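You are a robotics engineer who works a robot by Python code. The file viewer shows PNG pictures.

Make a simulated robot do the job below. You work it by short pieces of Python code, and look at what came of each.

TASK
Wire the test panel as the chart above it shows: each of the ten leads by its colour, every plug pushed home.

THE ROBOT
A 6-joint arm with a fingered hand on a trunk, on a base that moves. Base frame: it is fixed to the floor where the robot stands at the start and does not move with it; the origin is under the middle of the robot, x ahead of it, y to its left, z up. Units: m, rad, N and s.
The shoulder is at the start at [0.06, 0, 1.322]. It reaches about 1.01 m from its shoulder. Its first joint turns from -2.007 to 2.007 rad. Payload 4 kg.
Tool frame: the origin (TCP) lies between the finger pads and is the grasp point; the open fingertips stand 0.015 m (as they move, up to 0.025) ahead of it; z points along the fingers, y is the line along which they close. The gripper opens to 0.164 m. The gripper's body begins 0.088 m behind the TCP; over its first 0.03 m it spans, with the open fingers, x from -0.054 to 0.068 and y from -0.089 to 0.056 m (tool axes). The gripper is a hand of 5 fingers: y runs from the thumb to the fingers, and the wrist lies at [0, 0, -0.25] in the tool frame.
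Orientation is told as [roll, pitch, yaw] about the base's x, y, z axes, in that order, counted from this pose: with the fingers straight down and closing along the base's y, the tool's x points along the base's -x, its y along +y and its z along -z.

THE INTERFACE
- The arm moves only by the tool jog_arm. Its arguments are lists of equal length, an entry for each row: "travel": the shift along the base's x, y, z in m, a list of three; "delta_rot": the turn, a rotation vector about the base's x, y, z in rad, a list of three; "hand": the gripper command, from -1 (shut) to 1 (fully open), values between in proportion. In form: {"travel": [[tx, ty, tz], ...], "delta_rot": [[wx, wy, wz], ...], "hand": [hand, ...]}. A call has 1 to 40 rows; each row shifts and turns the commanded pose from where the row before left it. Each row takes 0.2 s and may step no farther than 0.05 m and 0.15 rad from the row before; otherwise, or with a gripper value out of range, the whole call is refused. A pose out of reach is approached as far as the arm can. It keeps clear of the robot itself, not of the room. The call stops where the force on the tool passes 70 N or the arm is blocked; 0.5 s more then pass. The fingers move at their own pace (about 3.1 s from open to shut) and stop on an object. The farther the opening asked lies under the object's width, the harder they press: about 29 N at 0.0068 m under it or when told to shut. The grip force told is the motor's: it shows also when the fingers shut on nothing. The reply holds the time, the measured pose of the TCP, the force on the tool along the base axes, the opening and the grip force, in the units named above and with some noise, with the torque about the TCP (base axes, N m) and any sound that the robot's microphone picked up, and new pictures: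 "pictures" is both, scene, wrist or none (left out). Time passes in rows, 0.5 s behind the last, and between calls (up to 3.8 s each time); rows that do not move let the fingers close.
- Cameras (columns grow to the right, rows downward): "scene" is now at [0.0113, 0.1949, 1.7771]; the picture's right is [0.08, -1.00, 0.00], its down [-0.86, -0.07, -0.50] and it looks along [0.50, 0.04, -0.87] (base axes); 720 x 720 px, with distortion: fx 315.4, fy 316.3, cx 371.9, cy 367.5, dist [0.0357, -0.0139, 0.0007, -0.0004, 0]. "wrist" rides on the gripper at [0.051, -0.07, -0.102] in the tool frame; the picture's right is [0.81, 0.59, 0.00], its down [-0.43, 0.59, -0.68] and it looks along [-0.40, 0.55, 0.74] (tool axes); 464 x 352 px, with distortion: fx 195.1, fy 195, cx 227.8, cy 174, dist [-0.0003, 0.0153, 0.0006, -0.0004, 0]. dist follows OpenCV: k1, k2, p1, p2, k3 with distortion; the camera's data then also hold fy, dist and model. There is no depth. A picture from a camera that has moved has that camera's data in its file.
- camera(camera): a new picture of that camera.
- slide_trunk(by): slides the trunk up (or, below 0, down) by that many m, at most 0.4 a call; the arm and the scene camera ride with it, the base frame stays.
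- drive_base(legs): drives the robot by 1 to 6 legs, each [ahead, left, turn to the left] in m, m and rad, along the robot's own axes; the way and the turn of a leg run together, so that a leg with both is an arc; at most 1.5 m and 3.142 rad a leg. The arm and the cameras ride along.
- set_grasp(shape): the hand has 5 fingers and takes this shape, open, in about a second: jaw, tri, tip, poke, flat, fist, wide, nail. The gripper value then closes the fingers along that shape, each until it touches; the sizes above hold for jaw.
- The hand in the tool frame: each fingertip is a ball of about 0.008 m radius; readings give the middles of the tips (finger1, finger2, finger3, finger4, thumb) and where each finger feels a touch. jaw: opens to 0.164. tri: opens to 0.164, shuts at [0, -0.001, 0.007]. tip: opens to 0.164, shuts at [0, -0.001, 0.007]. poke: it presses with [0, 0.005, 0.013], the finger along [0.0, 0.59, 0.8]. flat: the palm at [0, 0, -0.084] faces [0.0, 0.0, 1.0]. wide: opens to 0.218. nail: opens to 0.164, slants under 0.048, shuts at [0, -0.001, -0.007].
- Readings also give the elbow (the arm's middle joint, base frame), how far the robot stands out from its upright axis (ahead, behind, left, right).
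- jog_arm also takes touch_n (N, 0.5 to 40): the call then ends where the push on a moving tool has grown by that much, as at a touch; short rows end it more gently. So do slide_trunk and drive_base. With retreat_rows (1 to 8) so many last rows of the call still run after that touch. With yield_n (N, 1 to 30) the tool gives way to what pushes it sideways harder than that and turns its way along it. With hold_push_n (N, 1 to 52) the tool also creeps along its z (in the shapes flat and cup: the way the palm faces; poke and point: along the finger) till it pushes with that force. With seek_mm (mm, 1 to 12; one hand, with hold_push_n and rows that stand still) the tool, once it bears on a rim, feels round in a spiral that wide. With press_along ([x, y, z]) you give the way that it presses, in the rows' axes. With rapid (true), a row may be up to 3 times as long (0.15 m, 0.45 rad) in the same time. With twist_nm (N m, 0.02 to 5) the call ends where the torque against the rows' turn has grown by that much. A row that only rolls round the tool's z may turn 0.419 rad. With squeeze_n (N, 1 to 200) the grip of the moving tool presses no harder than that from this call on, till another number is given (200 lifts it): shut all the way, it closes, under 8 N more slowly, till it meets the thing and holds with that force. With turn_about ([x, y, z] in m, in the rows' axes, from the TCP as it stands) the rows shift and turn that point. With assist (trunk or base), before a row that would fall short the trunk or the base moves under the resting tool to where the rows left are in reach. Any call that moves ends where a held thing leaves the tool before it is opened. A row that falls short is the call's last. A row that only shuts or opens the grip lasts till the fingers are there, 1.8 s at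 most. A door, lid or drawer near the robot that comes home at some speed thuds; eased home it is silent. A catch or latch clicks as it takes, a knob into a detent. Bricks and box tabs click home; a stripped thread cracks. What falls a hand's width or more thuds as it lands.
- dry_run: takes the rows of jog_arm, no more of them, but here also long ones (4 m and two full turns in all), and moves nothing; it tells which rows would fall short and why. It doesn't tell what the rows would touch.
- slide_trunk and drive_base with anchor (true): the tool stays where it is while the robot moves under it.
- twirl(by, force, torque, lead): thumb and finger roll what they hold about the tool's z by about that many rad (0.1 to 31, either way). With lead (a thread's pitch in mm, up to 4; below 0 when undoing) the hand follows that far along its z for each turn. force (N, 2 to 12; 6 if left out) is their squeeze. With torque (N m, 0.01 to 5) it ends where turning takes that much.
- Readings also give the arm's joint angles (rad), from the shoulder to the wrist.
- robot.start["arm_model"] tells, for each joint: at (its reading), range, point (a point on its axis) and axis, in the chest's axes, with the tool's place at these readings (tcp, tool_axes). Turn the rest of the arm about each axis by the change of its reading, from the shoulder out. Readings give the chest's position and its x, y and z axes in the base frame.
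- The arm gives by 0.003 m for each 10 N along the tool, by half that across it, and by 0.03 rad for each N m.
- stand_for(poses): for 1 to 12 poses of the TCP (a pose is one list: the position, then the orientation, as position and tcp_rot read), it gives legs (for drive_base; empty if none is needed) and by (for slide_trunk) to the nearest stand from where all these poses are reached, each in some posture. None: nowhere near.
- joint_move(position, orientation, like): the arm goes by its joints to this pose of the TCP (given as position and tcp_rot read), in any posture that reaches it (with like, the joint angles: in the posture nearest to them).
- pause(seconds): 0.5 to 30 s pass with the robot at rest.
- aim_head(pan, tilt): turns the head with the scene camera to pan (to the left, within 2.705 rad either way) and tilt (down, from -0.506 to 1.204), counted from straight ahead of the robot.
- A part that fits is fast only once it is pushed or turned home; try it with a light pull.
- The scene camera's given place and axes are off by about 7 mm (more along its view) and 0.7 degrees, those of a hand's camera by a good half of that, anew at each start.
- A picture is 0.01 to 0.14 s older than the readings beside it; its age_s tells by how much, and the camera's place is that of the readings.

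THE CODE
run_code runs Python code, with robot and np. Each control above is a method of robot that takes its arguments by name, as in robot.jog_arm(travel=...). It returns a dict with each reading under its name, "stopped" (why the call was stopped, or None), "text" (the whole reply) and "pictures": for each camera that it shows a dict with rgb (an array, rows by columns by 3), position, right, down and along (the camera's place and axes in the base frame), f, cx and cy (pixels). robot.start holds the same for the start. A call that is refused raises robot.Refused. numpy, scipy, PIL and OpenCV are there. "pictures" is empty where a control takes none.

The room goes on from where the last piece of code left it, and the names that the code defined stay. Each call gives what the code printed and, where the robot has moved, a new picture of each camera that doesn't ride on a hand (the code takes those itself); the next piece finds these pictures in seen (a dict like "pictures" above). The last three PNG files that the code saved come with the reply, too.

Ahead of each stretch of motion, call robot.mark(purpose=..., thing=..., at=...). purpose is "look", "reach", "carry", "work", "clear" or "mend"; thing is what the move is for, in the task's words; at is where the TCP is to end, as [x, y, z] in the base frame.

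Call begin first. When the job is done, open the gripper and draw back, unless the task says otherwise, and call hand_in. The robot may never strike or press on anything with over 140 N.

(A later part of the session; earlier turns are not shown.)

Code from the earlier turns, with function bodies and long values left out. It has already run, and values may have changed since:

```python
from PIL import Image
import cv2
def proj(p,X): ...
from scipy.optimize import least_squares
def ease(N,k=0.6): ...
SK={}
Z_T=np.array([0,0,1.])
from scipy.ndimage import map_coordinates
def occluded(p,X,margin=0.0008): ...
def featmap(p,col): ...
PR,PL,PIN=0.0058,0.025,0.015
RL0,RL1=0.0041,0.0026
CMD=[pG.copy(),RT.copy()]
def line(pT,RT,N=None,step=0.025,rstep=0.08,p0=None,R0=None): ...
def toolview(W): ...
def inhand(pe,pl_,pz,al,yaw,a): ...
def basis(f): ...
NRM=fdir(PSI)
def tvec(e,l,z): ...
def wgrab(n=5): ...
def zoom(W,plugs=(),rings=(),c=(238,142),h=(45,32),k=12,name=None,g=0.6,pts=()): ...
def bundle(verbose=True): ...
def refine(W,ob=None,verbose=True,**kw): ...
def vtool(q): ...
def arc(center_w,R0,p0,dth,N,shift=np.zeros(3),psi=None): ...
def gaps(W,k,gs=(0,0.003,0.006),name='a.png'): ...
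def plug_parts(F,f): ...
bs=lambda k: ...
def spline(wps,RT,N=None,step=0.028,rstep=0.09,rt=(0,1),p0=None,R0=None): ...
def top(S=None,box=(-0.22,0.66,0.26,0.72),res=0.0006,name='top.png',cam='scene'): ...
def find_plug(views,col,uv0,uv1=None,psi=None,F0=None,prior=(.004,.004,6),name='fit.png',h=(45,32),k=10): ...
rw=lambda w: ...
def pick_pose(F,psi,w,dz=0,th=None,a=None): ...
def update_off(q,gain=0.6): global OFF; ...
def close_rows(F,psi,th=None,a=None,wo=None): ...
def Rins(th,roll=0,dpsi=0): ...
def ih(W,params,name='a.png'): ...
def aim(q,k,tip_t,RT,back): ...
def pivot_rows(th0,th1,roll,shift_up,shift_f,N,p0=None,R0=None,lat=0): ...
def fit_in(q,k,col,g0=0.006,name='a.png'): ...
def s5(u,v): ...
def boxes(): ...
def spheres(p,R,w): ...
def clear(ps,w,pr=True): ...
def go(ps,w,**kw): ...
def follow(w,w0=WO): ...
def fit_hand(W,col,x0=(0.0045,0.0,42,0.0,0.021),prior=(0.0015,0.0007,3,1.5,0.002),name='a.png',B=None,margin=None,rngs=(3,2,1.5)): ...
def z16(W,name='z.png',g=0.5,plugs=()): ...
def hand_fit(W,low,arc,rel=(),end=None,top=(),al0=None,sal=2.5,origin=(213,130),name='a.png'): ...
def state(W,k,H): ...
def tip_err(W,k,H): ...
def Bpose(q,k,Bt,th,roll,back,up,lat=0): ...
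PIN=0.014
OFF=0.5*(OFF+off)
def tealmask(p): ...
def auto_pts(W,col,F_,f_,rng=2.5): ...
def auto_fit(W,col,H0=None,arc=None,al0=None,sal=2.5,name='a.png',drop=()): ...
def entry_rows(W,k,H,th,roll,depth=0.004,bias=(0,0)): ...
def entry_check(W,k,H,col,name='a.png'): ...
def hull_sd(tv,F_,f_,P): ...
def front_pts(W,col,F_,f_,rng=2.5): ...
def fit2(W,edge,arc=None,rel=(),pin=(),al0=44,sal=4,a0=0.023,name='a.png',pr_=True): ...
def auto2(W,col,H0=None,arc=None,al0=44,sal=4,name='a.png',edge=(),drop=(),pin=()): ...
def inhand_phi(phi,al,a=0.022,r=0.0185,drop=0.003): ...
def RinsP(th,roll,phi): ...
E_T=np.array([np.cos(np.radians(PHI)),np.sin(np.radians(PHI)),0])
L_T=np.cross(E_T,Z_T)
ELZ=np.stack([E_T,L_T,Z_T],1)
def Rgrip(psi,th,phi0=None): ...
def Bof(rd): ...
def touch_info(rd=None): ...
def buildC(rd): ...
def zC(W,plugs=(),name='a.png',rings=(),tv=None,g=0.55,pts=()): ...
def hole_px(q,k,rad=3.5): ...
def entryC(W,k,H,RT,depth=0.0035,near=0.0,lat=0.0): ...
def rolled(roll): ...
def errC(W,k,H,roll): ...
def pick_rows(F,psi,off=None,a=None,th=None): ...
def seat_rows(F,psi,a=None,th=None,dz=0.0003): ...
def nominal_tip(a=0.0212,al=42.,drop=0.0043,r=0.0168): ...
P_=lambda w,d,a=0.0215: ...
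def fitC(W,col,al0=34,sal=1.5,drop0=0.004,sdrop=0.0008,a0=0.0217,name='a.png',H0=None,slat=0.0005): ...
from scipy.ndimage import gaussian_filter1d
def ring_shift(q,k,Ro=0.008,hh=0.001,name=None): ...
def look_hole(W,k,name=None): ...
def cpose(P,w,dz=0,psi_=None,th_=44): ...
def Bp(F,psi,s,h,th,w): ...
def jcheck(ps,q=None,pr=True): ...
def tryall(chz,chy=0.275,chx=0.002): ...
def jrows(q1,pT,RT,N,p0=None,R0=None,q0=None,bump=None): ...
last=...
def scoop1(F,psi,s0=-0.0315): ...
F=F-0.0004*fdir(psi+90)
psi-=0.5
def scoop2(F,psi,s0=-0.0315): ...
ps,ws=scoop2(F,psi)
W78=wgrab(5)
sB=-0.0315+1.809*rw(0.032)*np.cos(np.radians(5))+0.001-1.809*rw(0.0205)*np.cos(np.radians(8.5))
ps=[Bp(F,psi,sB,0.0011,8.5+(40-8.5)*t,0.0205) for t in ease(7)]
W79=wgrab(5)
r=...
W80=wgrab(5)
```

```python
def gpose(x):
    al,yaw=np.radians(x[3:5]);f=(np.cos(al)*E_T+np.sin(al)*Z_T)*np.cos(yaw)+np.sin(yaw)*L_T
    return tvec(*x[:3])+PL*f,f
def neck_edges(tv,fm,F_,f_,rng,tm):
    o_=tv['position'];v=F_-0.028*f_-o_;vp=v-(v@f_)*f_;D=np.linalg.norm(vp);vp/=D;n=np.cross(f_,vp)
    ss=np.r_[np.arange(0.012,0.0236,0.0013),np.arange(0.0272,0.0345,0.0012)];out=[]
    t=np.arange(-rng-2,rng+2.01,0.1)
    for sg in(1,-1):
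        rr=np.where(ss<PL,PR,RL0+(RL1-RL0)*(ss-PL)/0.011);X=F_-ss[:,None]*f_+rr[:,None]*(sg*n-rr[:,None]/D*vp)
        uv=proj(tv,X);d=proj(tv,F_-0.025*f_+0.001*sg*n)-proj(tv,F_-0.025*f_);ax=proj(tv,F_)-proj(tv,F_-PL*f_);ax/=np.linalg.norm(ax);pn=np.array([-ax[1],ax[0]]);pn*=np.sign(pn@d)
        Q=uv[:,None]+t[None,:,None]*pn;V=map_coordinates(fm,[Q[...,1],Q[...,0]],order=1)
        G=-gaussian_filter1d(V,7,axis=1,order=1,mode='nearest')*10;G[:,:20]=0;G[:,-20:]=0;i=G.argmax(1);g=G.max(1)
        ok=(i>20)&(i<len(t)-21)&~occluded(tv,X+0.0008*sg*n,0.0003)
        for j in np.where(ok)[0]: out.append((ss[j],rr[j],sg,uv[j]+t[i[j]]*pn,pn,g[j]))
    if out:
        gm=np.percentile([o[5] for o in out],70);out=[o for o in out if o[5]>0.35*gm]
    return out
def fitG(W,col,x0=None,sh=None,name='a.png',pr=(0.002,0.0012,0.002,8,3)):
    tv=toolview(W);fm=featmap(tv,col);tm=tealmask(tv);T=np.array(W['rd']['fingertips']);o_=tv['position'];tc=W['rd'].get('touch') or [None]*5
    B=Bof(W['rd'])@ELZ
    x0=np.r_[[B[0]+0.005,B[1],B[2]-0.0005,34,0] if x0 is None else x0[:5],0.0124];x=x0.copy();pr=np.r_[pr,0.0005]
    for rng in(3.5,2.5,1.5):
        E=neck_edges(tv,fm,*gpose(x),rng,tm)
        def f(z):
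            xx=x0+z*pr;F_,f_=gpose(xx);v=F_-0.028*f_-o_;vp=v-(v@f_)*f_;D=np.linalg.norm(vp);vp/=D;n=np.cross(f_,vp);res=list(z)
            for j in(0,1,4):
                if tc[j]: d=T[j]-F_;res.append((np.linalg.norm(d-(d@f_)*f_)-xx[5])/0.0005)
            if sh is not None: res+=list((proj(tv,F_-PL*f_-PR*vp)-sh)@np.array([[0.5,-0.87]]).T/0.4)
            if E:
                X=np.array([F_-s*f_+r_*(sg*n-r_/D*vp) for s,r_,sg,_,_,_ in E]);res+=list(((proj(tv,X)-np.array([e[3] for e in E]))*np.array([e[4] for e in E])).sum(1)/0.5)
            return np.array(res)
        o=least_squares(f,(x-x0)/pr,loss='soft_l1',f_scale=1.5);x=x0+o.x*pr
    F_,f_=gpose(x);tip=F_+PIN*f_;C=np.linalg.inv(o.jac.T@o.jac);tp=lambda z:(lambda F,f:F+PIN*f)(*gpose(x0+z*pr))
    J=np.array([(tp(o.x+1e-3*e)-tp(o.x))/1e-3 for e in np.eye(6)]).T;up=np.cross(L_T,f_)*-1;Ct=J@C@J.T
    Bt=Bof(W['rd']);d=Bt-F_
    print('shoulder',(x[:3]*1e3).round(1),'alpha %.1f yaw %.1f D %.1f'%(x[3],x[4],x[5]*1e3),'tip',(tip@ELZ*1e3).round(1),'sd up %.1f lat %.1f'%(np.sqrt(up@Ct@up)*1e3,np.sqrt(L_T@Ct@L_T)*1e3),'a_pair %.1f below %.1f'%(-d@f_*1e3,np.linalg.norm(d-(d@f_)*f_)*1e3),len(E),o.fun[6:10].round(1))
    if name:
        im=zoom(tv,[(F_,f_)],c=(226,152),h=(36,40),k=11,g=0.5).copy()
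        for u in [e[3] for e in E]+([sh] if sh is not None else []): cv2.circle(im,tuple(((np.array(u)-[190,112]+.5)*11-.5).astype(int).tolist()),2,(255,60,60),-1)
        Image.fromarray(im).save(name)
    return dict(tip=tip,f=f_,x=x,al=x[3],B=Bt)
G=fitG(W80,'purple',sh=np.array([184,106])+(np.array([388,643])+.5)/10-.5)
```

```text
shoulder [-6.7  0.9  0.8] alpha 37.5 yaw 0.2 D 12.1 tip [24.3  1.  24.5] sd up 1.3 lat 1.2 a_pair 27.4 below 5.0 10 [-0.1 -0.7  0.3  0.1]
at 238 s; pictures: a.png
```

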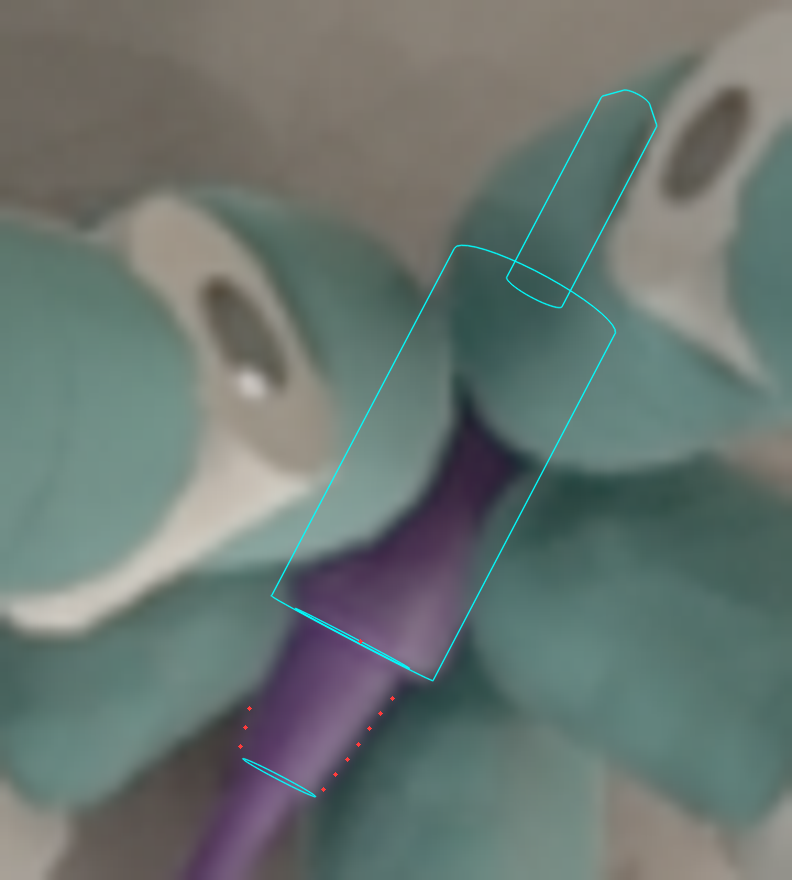

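```python
def ok_clear(ps,w,m=2.0,table=-1.5):
    cl=clear(ps,w);return all(v[0]>=(table if n=='table' else m) for n,v in cl.items())
TH1=47;roll=24;k='coilIN';WC=0.0
RT=Rins(TH1,roll);pT=SK[k]-0.008*NRM-RT@G['tip']-OFF
ps=spline([CMD[0]+[0.004,0,0.016],pT-0.014*NRM+[0,0,-0.003],pT],RT,step=0.016,rstep=0.05,rt=(0.1,1))
print(ok_clear(ps,0.018));J=jcheck(ps)
for th in(56,66): jcheck([(pT+0.015*NRM,Rins(th,roll))],q=np.r_[J[-1,0],J[-1,1],0,J[-1,2:6]])
```

```text
clearance mm {'coilIN': (np.float64(11.1), 13), 'barrel': (np.float64(6.5), 13), 'table': (np.float64(3.8), 0)} of 14
True
[[ 0.65  0.28  2.14  1.29  0.31  0.23  0.    0.02]
 [ 0.65  0.27  2.13  1.26  0.31  0.26  0.    0.03]
 [ 0.65  0.26  2.14  1.29  0.3   0.22  0.    0.04]
 [ 0.64  0.25  2.15  1.34  0.28  0.14  0.    0.07]
 [ 0.63  0.24  2.15  1.4   0.26  0.05  0.    0.09]
 [ 0.62  0.24  2.15  1.49  0.23 -0.07  0.    0.12]
 [ 0.61  0.24  2.15  1.61  0.22 -0.22  0.    0.15]
 [ 0.6   0.25  2.15  1.76  0.2  -0.4   0.    0.18]
 [ 0.59  0.25  2.15  1.93  0.19 -0.6   0.    0.2 ]
 [ 0.58  0.26  2.15  2.09  0.19 -0.79  0.    0.2 ]
 [ 0.57  0.27  2.15  2.25  0.2  -0.97  0.    0.18]
 [ 0.56  0.27  2.15  2.37  0.21 -1.12  0.    0.15]
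 [ 0.56  0.28  2.15  2.47  0.21 -1.23  0.    0.11]
 [ 0.55  0.28  2.15  2.53  0.22 -1.31  0.    0.07]]
[[ 0.59  0.34  2.16  2.53  0.45 -1.34  0.    0.23]]
[[ 0.65  0.4   2.19  2.49  0.72 -1.37  0.    0.5 ]]
at 238 s; pictures: none, as the robot has not moved
```

```python
robot.mark(purpose='carry',thing='purple plug to ignition coil IN',at=list(map(float,pT)))
r=go(ps,WC);print(r['time_s'],r['width'],r['stopped'],r['joint angles']);touch_info()
W81=wgrab(5);look_hole(W81,k,'b.png');G=fitG(W81,'purple',x0=G['x'],sh=np.array([184,106])+(np.array([388,643])+.5)/10-.5);errC(W81,k,G,roll)
Image.fromarray(W81['rgb']).resize((928,704),Image.BICUBIC).save('w.png')
```

```text
cmd-meas mm [ 1.4 -2.9 -1.1] rot mrad [-8. -2.  5.]
241.2 0.0266 None [0.557, 0.272, 0.0, 2.154, 2.491, 0.216, -1.26]
T [-10.9  -9.9   4.2] [-10.7  11.    2.6] r [17.  10.1 14.7 15.3 11.9] g 12.2 | o1 [-3.9  0.1  8.3] | o2 [-1.4  3.8  3.4] | o3 [ 3.5  3.4 -3.1] | o4 [ 2.2 -5.  -0.2] | o5 [-4.3 -3.6  2.9]
ring [-1.1  0.4] [0.2  0.15] 37 hole [-1.2  0.2] 27
refine ['coilIN'] [ 0.7 -0.1 -0.1  0.1  0.2  0.1] max res 0.2
shoulder [-6.6  0.7  0.6] alpha 38.2 yaw 1.8 D 12.1 tip [24.   1.9 24.7] sd up 1.3 lat 1.3 a_pair 26.6 below 4.8 10 [ 0.  -0.7  0.1  0. ]
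tip: in -8.2 up 0.7 left 2.6 | if on the face: up -15.7 left -3.9 | if at hole height: in -7.8 left 2.3 | B back 47.6 up -9.9 left 1.5 | plug pitch 8.6 yaw 1.5
at 241 s; pictures: scene, b.png, a.png, w.png
```

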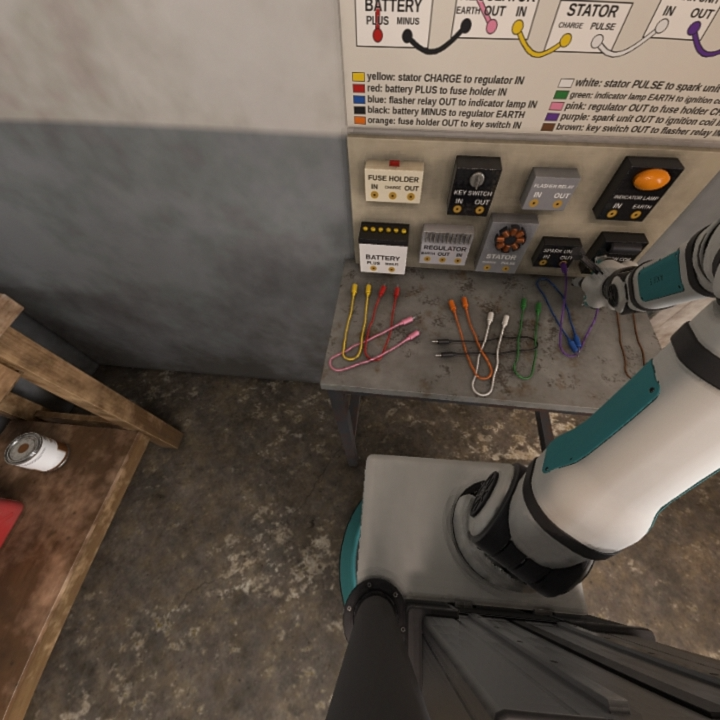

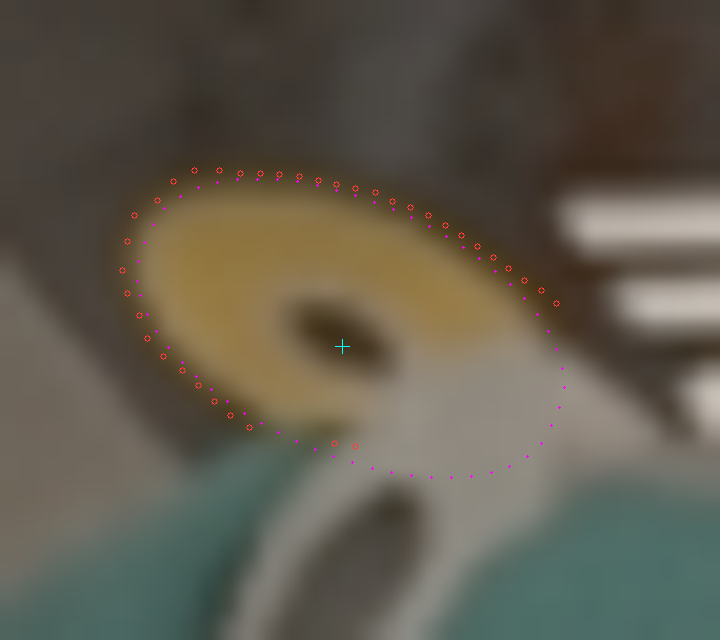

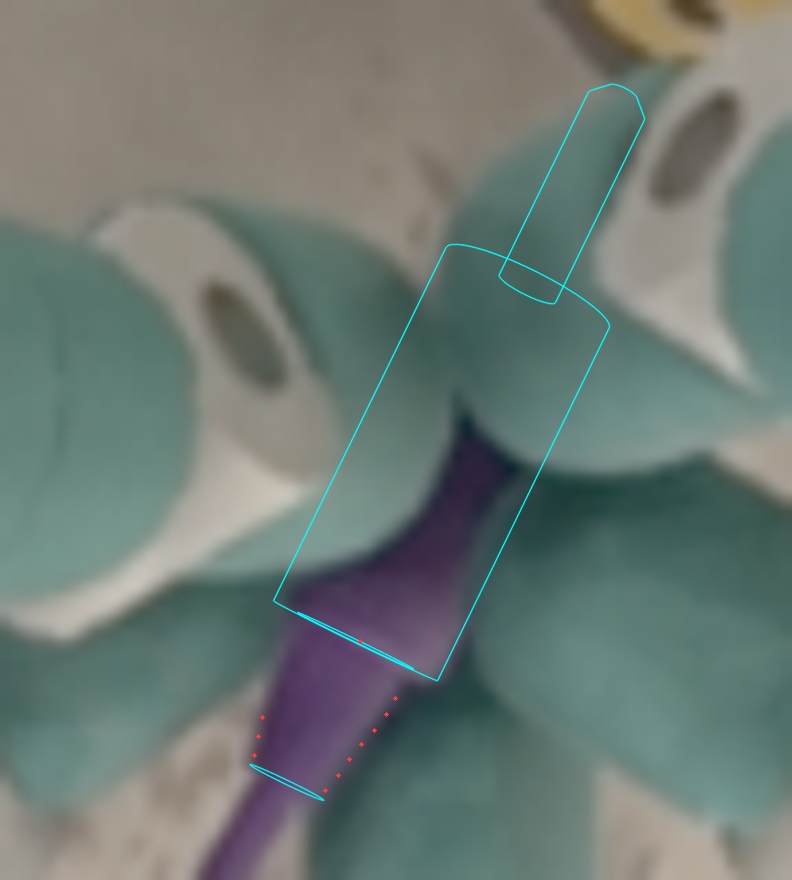

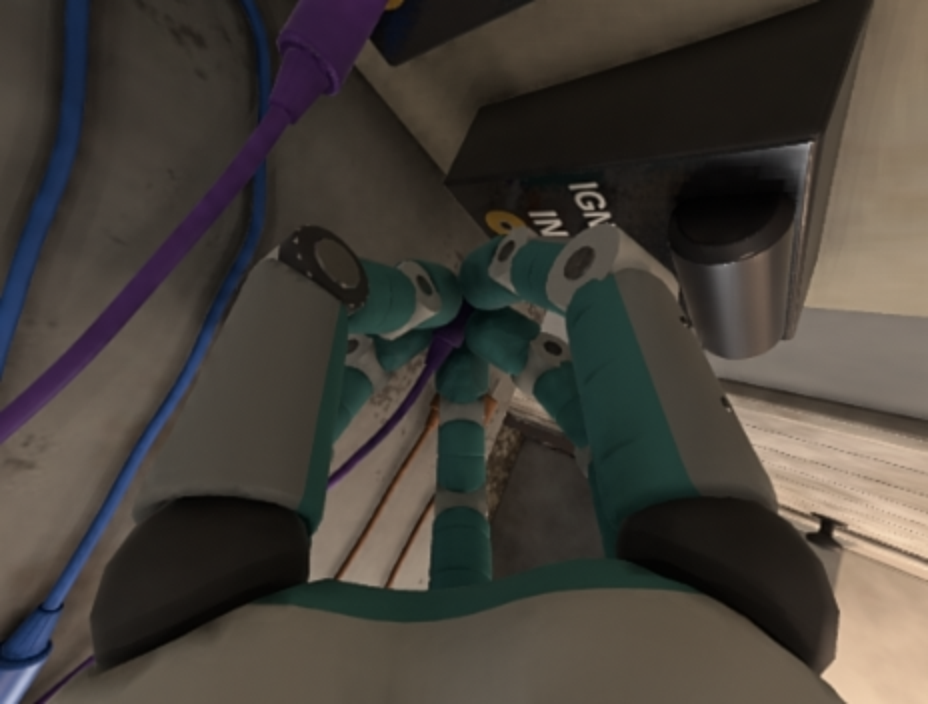

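```python
tipS=G['tip']-0.002*G['f']-0.0005*L_T
p1=aim(W81['q'],k,tipS,RT,0.003)
ps=line(p1,RT,N=3)
robot.mark(purpose='work',thing='purple plug into ignition coil IN',at=list(map(float,p1+0.006*NRM)))
r=go(ps,WC);print(r['time_s'],r['position'],r['contact_force'])
Pb=np.array(r['position'])
r=go([(CMD[0].copy(),CMD[1])]*3,WC,hold_push_n=5,seek_mm=4,press_along=list(map(float,NRM)));print(r['text'][:600]);touch_info()
u,lf=rolled(roll);d=np.array(r['position'])-Pb;print('moved in/up/left',(np.array([d@NRM,d@u,d@lf])*1e3).round(1))
W82=wgrab(5);refine(W82);G2=fitG(W82,'purple',x0=G['x']);errC(W82,k,G2,roll)
```

```text
cmd-meas mm [ 1.4 -2.8 -0.3] rot mrad [-8. -2.  5.]
242.1 [0.6114, -0.0265, 0.8546] [0.0, -0.5, -0.4]
   cmd-meas mm [ 1.4 -1.  -1.2] rot mrad [-4. 13. -8.]
time_s: 250.1
position: [0.6245, -0.0264, 0.855]
tcp_rot: [0.275, 0.878, 3.119]
contact_force: [-2.6, -0.7, -1.3]
mean force: [-2.13, 0.08, -0.03]
ft_torque: [0.01, -0.03, 0.02]
width: 0.0268
grasp_force: 14.2
shape: jaw
fingertips: [[0.0081, -0.0041, 0.0], [0.006, 0.0084, 0.0005], [-0.0061, 0.0107, 0.0018], [-0.0112, -0.0057, 0.0023], [0.0, -0.0118, 0.0014]]
touch: [[0.0329, -0.0114, -0.0045], [0.0029, 0.0051, 0.0009], [-0.0027, 0.0055, 0.0012], [-0.0063, -0.0033, 0.0015], [-0.0007, -0.006, 0.0025]]
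joint angles: [0.543, 0.318, 0.0, 2.1, 2.492, 0.22, -1.26]
elbow: [0.1877, 0.1989, 1.2892]
joi
T [-9.1 -8.3  1.8] [-8.9  8.9  2.3] r [ 9.1 10.3 12.3 12.6 11.8] g 14.2 | o1 [25.8 -0.7 -4.5] | o2 [-1.9  4.1  0.4] | o3 [ 4.8  3.9 -0.6] | o4 [ 3.9 -3.8 -0.8] | o5 [-2.5 -5.3  1.1]
moved in/up/left [13.1  0.5  0.2]
refine [] [0. 0. 0. 0. 0. 0.] max res None
shoulder [-7.3  0.6  1.2] alpha 44.1 yaw 0.9 D 12.6 tip [20.7  1.2 28.4] sd up 3.1 lat 1.5 a_pair 25.7 below 1.8 1 [-0.9  0.8  0.5 -0.1]
tip: in 12.8 up -6.0 left 1.8 | if on the face: up 19.0 left 11.6 | if at hole height: in 9.7 left 4.1 | B back 26.7 up -10.3 left 0.8 | plug pitch 3.8 yaw 1.0
at 250 s; pictures: scene, a.png
```

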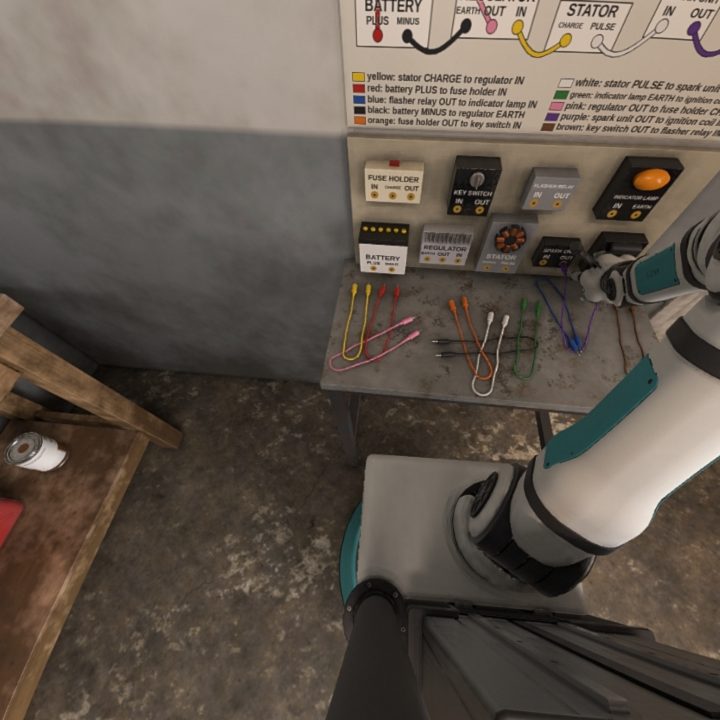

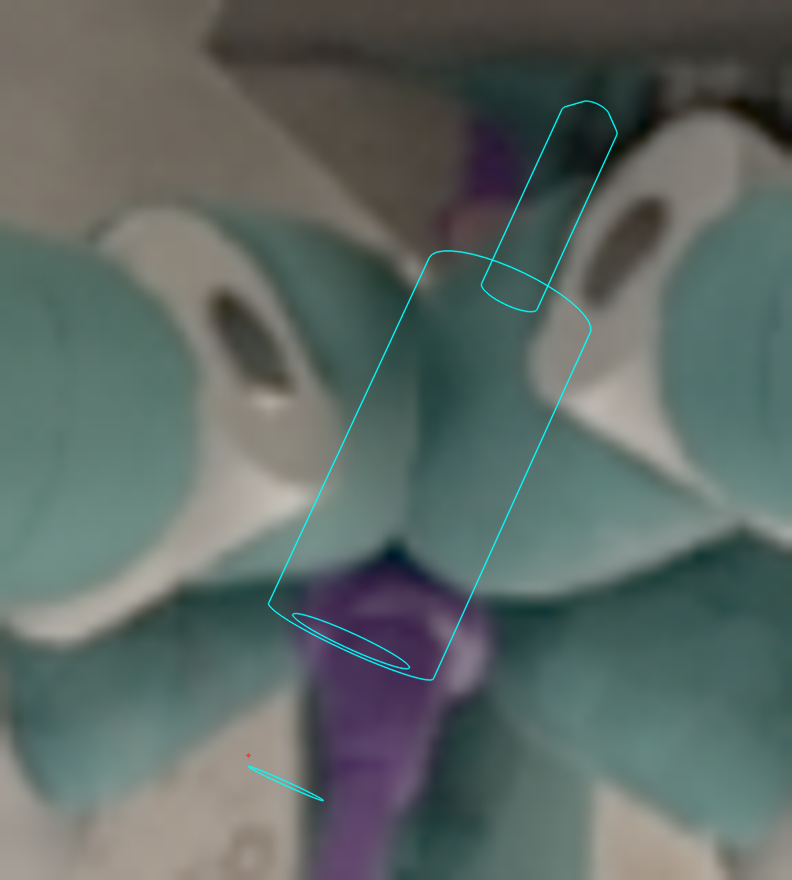

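```python
print(last['text'][600:])
print(np.array(last['fingertips'])@ELZ*1e3)
zoom(toolview(W82),c=(226,165),h=(50,55),k=8,g=0.5,name='b.png');
G2=fitG(W82,'purple',x0=[-0.002,0,-0.007,85,0],pr=(0.002,0.002,0.004,10,6));errC(W82,k,G2,roll)
```

```text
nts allow a turn about the tool's z of: [4.363, -1.745]
the tool went since the first touch: [0.0128, 0.0003, -0.0006]
trunk travel left (down, up): [-0.491, 0.499]
robot x, y, heading: [0.0021, 0.2744, 0.004]
stands out: [0.647, 0.308, 0.308, 0.345]
chest position: [0.0006, 0.2749, 0.9628]
chest axes: [[1.0, 0.0016, -0.0009], [-0.0016, 1.0, 0.0], [0.0009, 0.0, 1.0]]
head pan, tilt: [0.077, 1.045]
stopped in row 3: it sank and bears again, or is held from two sides; the commanded pose is now the measured one
[[ 8.9705  1.3963  0.    ]
 [ 3.1106 -9.843   0.5   ]
 [-9.1079 -8.2913  1.8   ]
 [-8.8904  8.882   2.3   ]
 [ 3.6464 11.2225  1.4   ]]
shoulder [-3.6  0.3 -5.8] alpha 81.1 yaw 0.6 D 12.0 tip [ 2.5  0.7 32.7] sd up 3.6 lat 2.1 a_pair 18.1 below 6.6 18 [-1.  -0.7  0.8 -0.5]
tip: in 4.1 up -21.2 left 1.3 | if on the face: up -10.8 left 5.0 | if at hole height: in -4.2 left 8.8 | B back 26.7 up -10.3 left 0.8 | plug pitch -31.4 yaw 0.8
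at 250 s; pictures: b.png, a.png
```

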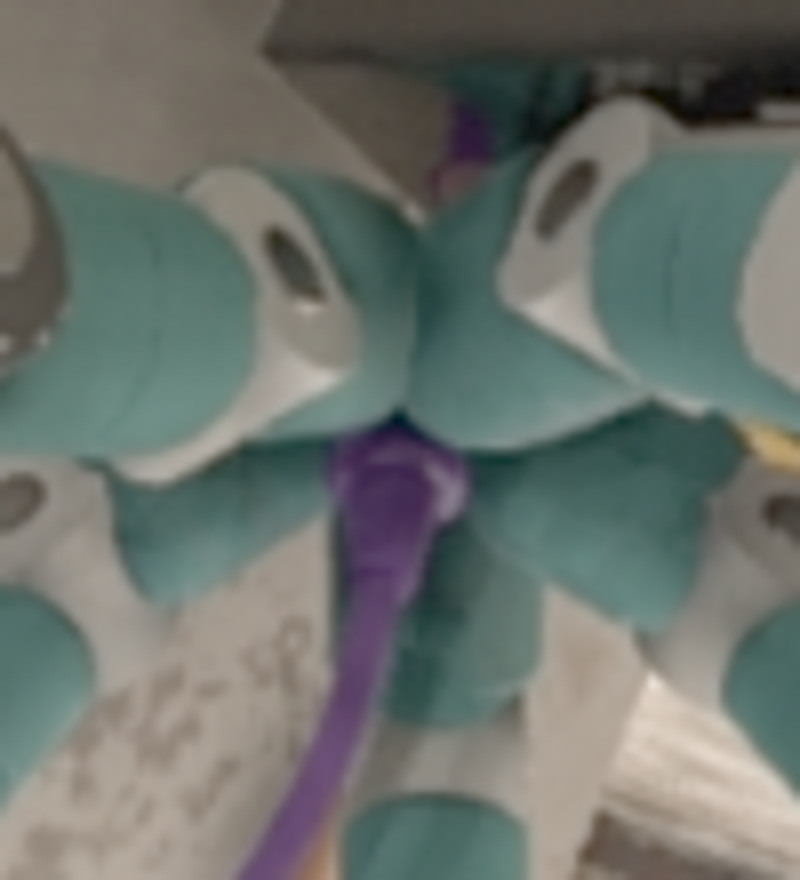

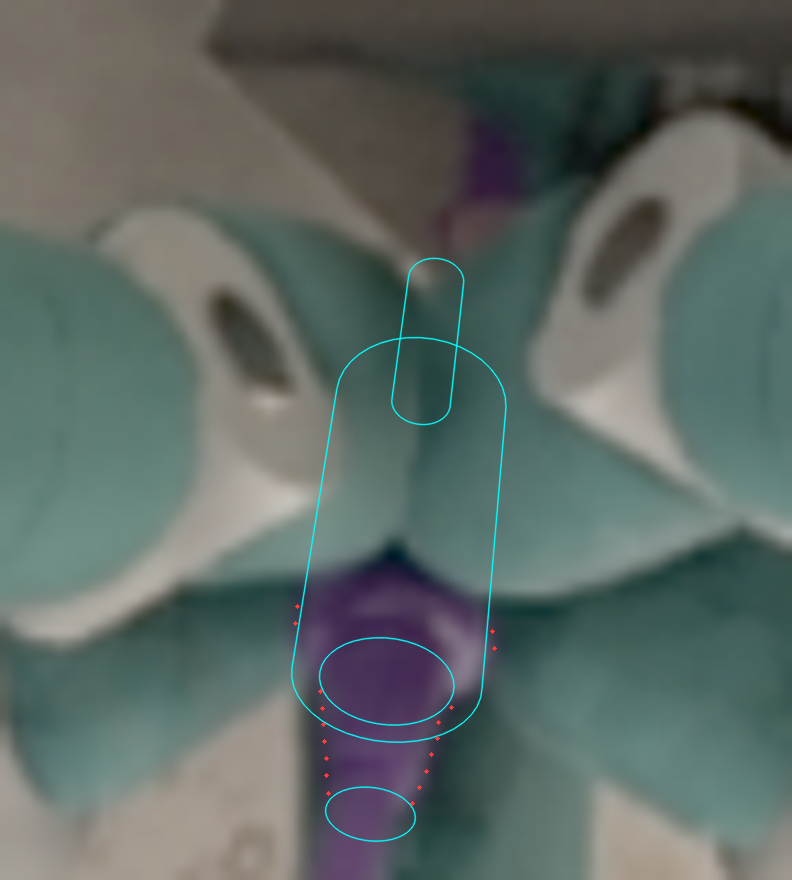

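```python
def ring_centre(rd):
    T=np.array(rd['fingertips']);return T.mean(0)
def fitX(W,sh,nk,name='a.png',al0=84):
    """coaxial grip: sh = pixel of the shoulder's middle, nk = pixel of the middle of the neck's end"""
    tv=toolview(W);T=np.array(W['rd']['fingertips']);x0=np.array([-0.001,0,-0.002,al0,0,0.0115]);pr=np.array([.003,.003,.005,7,3.5,.001])
    def f(z):
        x=x0+z*pr;F_,f_=gpose(x);d=T-F_;res=list(z)+list((np.linalg.norm(d-(d@f_)[:,None]*f_,axis=1)-x[5])/0.0008)
        return np.r_[res,(proj(tv,F_-PL*f_)-sh)/0.4,(proj(tv,F_-(PL+0.0105)*f_)-nk)/[0.3,0.7]]
    o=least_squares(f,np.zeros(6));x=x0+o.x*pr;F_,f_=gpose(x);tip=F_+PIN*f_
    print('shoulder',(x[:3]*1e3).round(1),'alpha %.1f yaw %.1f D %.1f'%(x[3],x[4],x[5]*1e3),'tip',(tip@ELZ*1e3).round(1),'a %.1f'%((F_-T.mean(0))@f_*1e3),o.fun[6:].round(1))
    if name: zoom(tv,[(F_,f_)],c=(226,160),h=(30,40),k=11,g=0.5,name=name)
    return dict(tip=tip,f=f_,x=x,al=x[3])
G=fitX(W82,np.array([225.3,170.2]),np.array([223.0,182.8]));errC(W82,k,G,roll)
TH1=round(G['al']);roll=0
RT=Rins(TH1,roll);pT=SK[k]-0.007*NRM-RT@G['tip']-OFF
p0,R0=CMD[0].copy(),CMD[1].copy()
ps=[(p0-0.004*NRM,R0),(p0-0.010*NRM,R0)]
ps+=spline([ps[-1][0]-0.010*NRM+[0,0,0.001],pT],RT,rstep=0.075,rt=(0,1),p0=ps[-1][0],R0=R0)
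print(ok_clear(ps[2:],0.008));J=jcheck(ps)
print([round(float((p+OFF+R@G['tip']-SK[k])@NRM*1e3),1) for p,R in ps])
```

```text
shoulder [-2.6  0.6 -3.5] alpha 79.1 yaw -0.8 D 11.4 tip [ 4.7  0.  34.8] a 20.0 [-0.7  0.1  0.1 -0.4  0.8 -0.3  0.1  0.2 -0.2]
tip: in 7.1 up -21.1 left 0.7 | if on the face: up -3.9 left 6.9 | if at hole height: in -1.6 left 8.3 | B back 26.7 up -10.3 left 0.8 | plug pitch -29.7 yaw -0.5
clearance mm {'coilIN': (np.float64(4.9), 0), 'barrel': (np.float64(2.4), 2), 'table': (np.float64(14.5), 9)} of 13
True
[[ 0.53  0.31  2.11  2.55  0.2  -1.32  0.    0.06]
 [ 0.54  0.3   2.12  2.55  0.21 -1.31  0.    0.02]
 [ 0.55  0.3   2.13  2.5   0.24 -1.26  0.    0.06]
 [ 0.57  0.31  2.14  2.44  0.29 -1.2   0.    0.06]
 [ 0.59  0.31  2.15  2.4   0.36 -1.15  0.    0.06]
 [ 0.61  0.32  2.16  2.37  0.43 -1.1   0.    0.07]
 [ 0.64  0.34  2.17  2.34  0.52 -1.06  0.    0.08]
 [ 0.66  0.36  2.18  2.32  0.6  -1.03  0.    0.09]
 [ 0.69  0.38  2.19  2.31  0.69 -1.01  0.    0.09]
 [ 0.71  0.4   2.19  2.29  0.77 -0.98  0.    0.08]
 [ 0.73  0.43  2.19  2.29  0.85 -0.96  0.    0.08]
 [ 0.75  0.46  2.19  2.28  0.92 -0.95  0.    0.07]
 [ 0.76  0.48  2.19  2.28  0.98 -0.93  0.    0.06]
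 [ 0.77  0.5   2.18  2.28  1.03 -0.92  0.    0.05]
 [ 0.77  0.51  2.18  2.28  1.06 -0.91  0.    0.03]]
[2.5, -3.5, -3.6, -3.7, -3.9, -4.2, -4.6, -5.0, -5.6, -6.3, -7.0, -7.6, -7.5, -7.2, -7.0]
at 250 s; pictures: a.png
```

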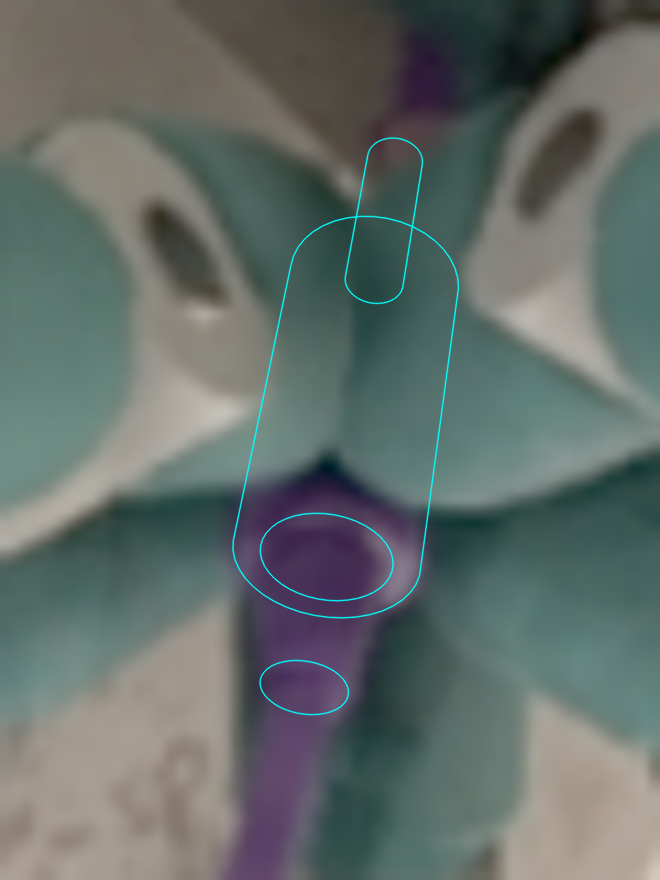

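```python
ps=[(p0-0.005*NRM,R0),(p0-0.012*NRM,R0)]
ps+=spline([ps[-1][0]-0.013*NRM+[0,0,0.001],pT],RT,rstep=0.085,rt=(0.05,1),p0=ps[-1][0],R0=R0)
print([round(float((p+OFF+R@G['tip']-SK[k])@NRM*1e3),1) for p,R in ps])
if ok_clear(ps[2:],0.008):
    robot.mark(purpose='carry',thing='purple plug to ignition coil IN',at=list(map(float,pT)))
    r=go(ps,WC);print(r['time_s'],r['width'],r['stopped'],r['joint angles']);touch_info();print(np.array(last['fingertips'])@ELZ*1e3)
    W83=wgrab(6);look_hole(W83,k)
    zoom(toolview(W83),[(G['tip']-PIN*G['f'],G['f'])],c=(226,152),h=(30,44),k=10,g=0.5,name='a.png');zoom(toolview(W83),c=(226,152),h=(30,44),k=10,g=0.5,name='b.png');errC(W83,k,G,roll)
```

```text
[1.5, -5.5, -6.4, -6.9, -7.6, -8.5, -9.5, -10.7, -12.0, -12.9, -10.9, -9.2, -7.9, -7.0]
clearance mm {'coilIN': (np.float64(6.7), 0), 'barrel': (np.float64(4.0), 1), 'table': (np.float64(14.6), 11)} of 12
   cmd-meas mm [ 0.2 -1.3 -0.9] rot mrad [-1. 13. -2.]
253.3 0.0269 None [0.778, 0.517, 0.0, 2.176, 2.272, 1.082, -0.913]
T [-10.   -9.2   3.1] [-9.9  9.9  3.4] r [10.9 11.  13.7 14.  11.8] g 9.9 | o2 [-1.4  5.8 -0.6] | o3 [ 4.4  5.1 -1.4] | o4 [ 3.8 -4.6 -1.6] | o5 [-2.2 -5.9  0.8]
[[ 10.9035   0.8734   0.7   ]
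 [  2.9894 -10.5396   1.5   ]
 [-10.0494  -9.2472   3.1   ]
 [ -9.9414   9.8544   3.4   ]
 [  3.6464  11.2225   1.4   ]]
ring [-0.9 -2.1] [0.21 0.15] 31 hole [-0.6 -1.5] 30
refine ['coilIN'] [ 0.5  1.2  0.2 -0.4  0.2  0. ] max res 0.3
tip: in -6.9 up 0.4 left -0.2 | if on the face: up -4.5 left -3.0 | if at hole height: in -6.3 left -0.4 | B back 40.6 up -8.4 left -0.0 | plug pitch 0.6 yaw -0.6
at 253 s; pictures: scene, a.png, b.png
```

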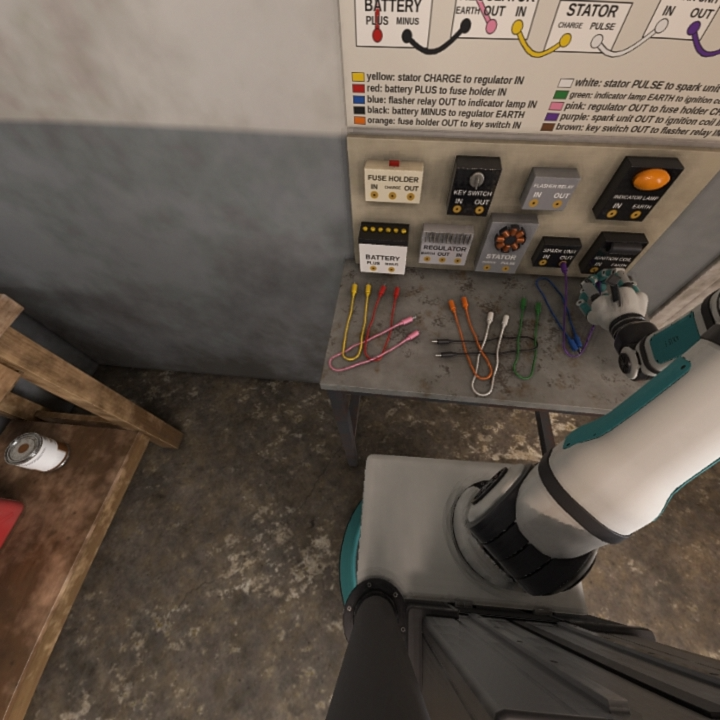

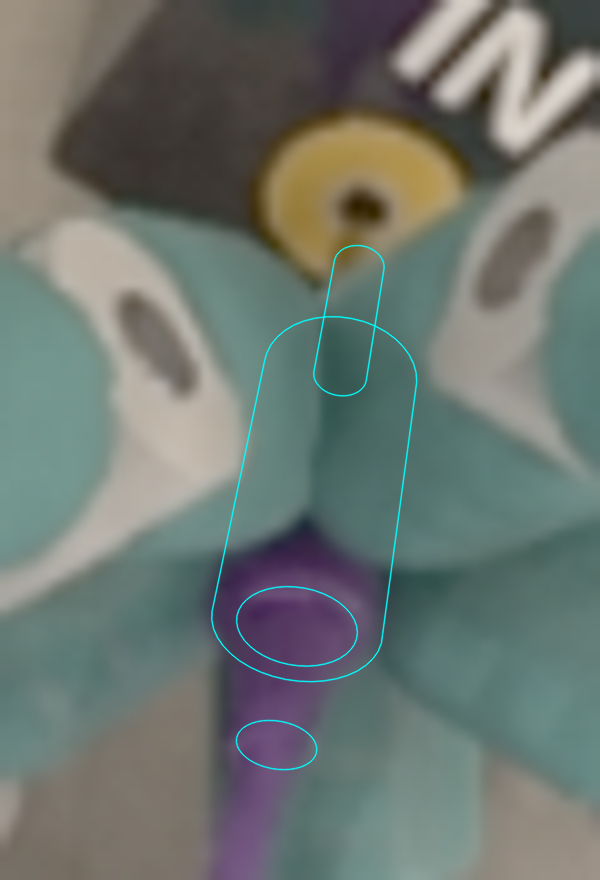

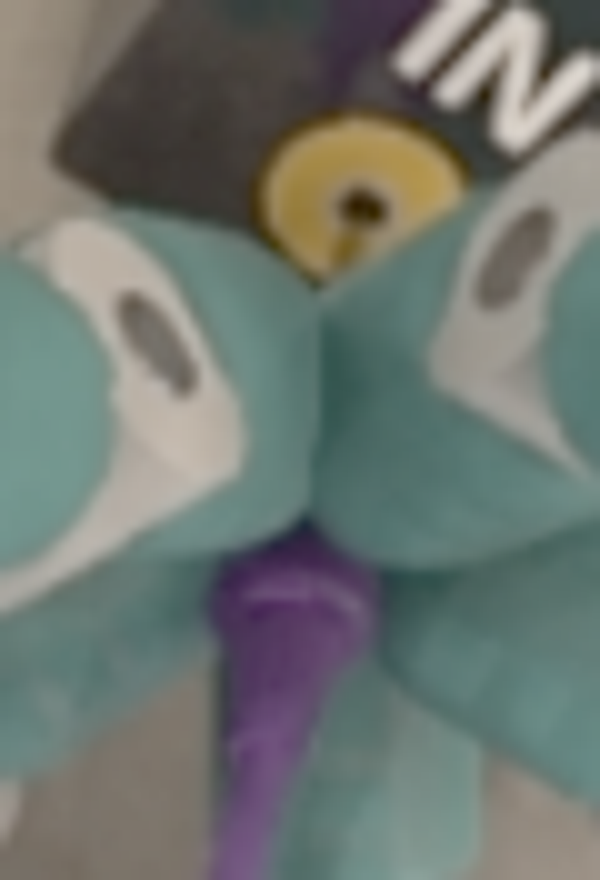

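```python
def fitX(W,sh,nk,tp=None,name='a.png',al0=82):
    tv=toolview(W);T=np.array(W['rd']['fingertips']);x0=np.array([-0.001,0,-0.003,al0,0,0.0118]);pr=np.array([.003,.003,.005,7,3.5,.001])
    def f(z):
        x=x0+z*pr;F_,f_=gpose(x);d=T-F_;res=list(z)+list((np.linalg.norm(d-(d@f_)[:,None]*f_,axis=1)-x[5])/0.0009)
        if sh is not None: res+=list((proj(tv,F_-PL*f_)-sh)/[0.35,0.6])
        if nk is not None: res+=list((proj(tv,F_-(PL+0.0105)*f_)-nk)/[0.35,0.8])
        if tp is not None: res+=list((proj(tv,F_+(PIN-0.002)*f_)-tp)/[0.3,0.4])
        return np.array(res)
    o=least_squares(f,np.zeros(6));x=x0+o.x*pr;F_,f_=gpose(x);tip=F_+PIN*f_
    print('shoulder',(x[:3]*1e3).round(1),'alpha %.1f yaw %.1f D %.1f'%(x[3],x[4],x[5]*1e3),'tip',(tip@ELZ*1e3).round(1),'a %.1f'%((F_-T.mean(0))@f_*1e3),o.fun[6:].round(1))
    if name: zoom(tv,[(F_,f_)],c=(226,152),h=(30,44),k=10,g=0.5,name=name)
    return dict(tip=tip,f=f_,x=x,al=x[3])
U10=lambda u,v:np.array([196+(u+.5)/10-.5,108+(v+.5)/10-.5])
G=fitX(W83,U10(296,628),U10(272,755),U10(345,255));errC(W83,k,G,0)
tipS=G['tip']-0.002*G['f'];p1=aim(W83['q'],k,tipS,RT,0.002)
ps=line(p1-0.002*NRM,RT,N=2)+[(p1+s*NRM,RT) for s in(0,0.002,0.004,0.006)]
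robot.mark(purpose='work',thing='purple plug into ignition coil IN',at=list(map(float,p1+0.014*NRM)))
r=go(ps,WC,touch_n=6);print(r['time_s'],r['stopped'],r['contact_force'],r.get('heard'));touch_info()
W84=wgrab(4);look_hole(W84,k);errC(W84,k,G,0);zoom(toolview(W84),[(G['tip']-PIN*G['f'],G['f'])],c=(226,152),h=(30,44),k=10,g=0.5,name='b.png');
```

```text
shoulder [-3.1  0.5 -3. ] alpha 77.3 yaw 1.8 D 12.3 tip [ 5.4  1.7 35.1] a 19.5 [ 0.6 -0.1  0.5 -0.1 -0.4 -0.9 -0.2  0.8  0.1  0.3  0.1]
tip: in -6.6 up 1.0 left 1.4 | if on the face: up -3.6 left -1.2 | if at hole height: in -5.1 left 0.9 | B back 40.6 up -8.4 left -0.0 | plug pitch 2.4 yaw 2.0
   cmd-meas mm [ 1.4 -0.6 -0.3] rot mrad [ 2. 14. -4.]
255.3 stopped in row 6: the force on the tool changed by as much as was asked; the commanded pose now lies on the row's line, as far along as the tool got [-2.9, 1.3, -0.3] None
T [-9.4 -8.2  3.6] [-8.9  9.1  2.6] r [ 9.5 10.8 12.5 12.7 10.9] g 13.8 | o1 [-4.3 -1.   1.6] | o2 [-1.6  5.6  1. ] | o3 [ 3.8  3.8 -2.5] | o4 [ 3.5 -4.9 -1.6] | o5 [-3.1 -3.5  0.8]
ring [-1.1 -3.2] [0.21 0.15] 26 hole [-0.9 -3.7] 10
refine ['coilIN'] [ 0.7  2.2  0.3 -0.5  0.2  0.1] max res 0.5
tip: in 3.5 up -2.0 left -1.0 | if on the face: up 0.5 left 0.3 | if at hole height: in 0.7 left 0.1 | B back 30.5 up -10.6 left -2.4 | plug pitch 2.4 yaw 2.1
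at 255 s; pictures: scene, a.png, b.png
```

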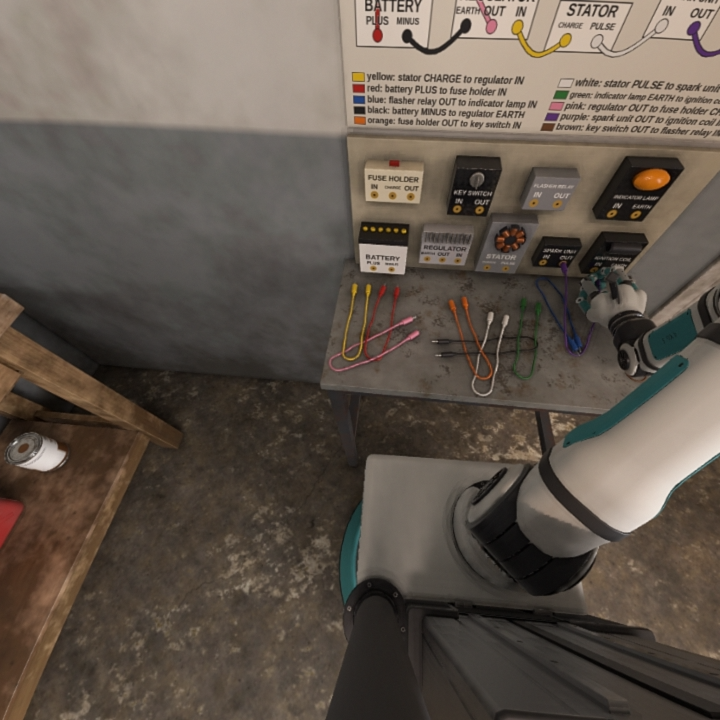

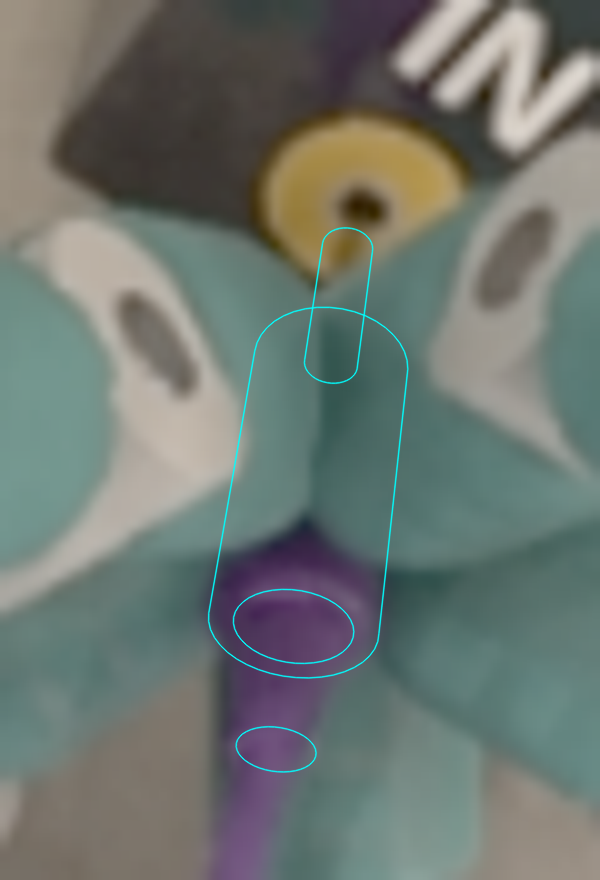

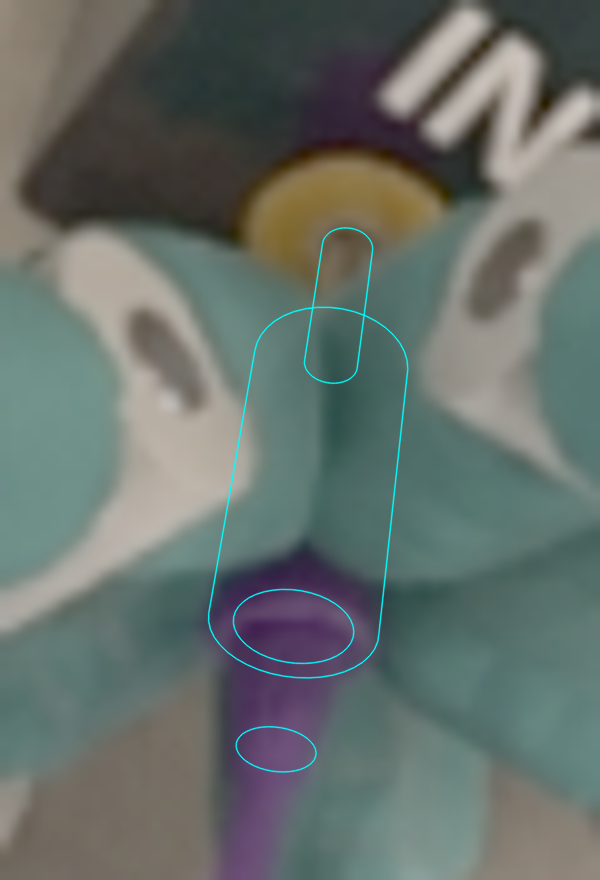

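```python
Pb=np.array(last['position'])
r=go([(CMD[0].copy(),CMD[1])]*2,WC,hold_push_n=16,seek_mm=2,press_along=list(map(float,NRM)));print(r['time_s'],r['stopped'],r['contact_force'],r.get('mean force'),r.get('heard'),r.get('the tool went since the first touch'));touch_info()
d=np.array(r['position'])-Pb;print('moved',(d*1e3).round(1))
W85=wgrab(4);look_hole(W85,k);zoom(toolview(W85),[(G['tip']-PIN*G['f'],G['f'])],c=(226,152),h=(30,44),k=10,g=0.5,name='a.png');zoom(W85['q'],[(SK[k],NRM)],c=(226,152),h=(30,44),k=10,g=0.5,name='b.png');
```

```text
cmd-meas mm [ 1.4 -1.  -1.2] rot mrad [ -7. -36.  12.]
263.7 stopped in row 2: it sank and bears again, or is held from two sides; the commanded pose is now the measured one [-4.5, 0.2, 0.5] [-6.19, 0.62, 0.27] snap [0.0108, 0.0014, 0.0035]
T [-9.7 -8.6  2.9] [-9.4  8.8  3.3] r [ 9.1 10.3 13.  12.9 11. ] g 14.1 | o1 [-4.8 -1.6  0.1] | o2 [-1.1  5.4  1.1] | o3 [ 4.3  4.8 -1.3] | o4 [ 3.5 -4.1 -1.4] | o5 [-2.3 -4.5  0.9]
moved [12.6  2.   3.9]
no ring
refine [] [0. 0. 0. 0. 0. 0.] max res None
at 264 s; pictures: scene, a.png, b.png
```

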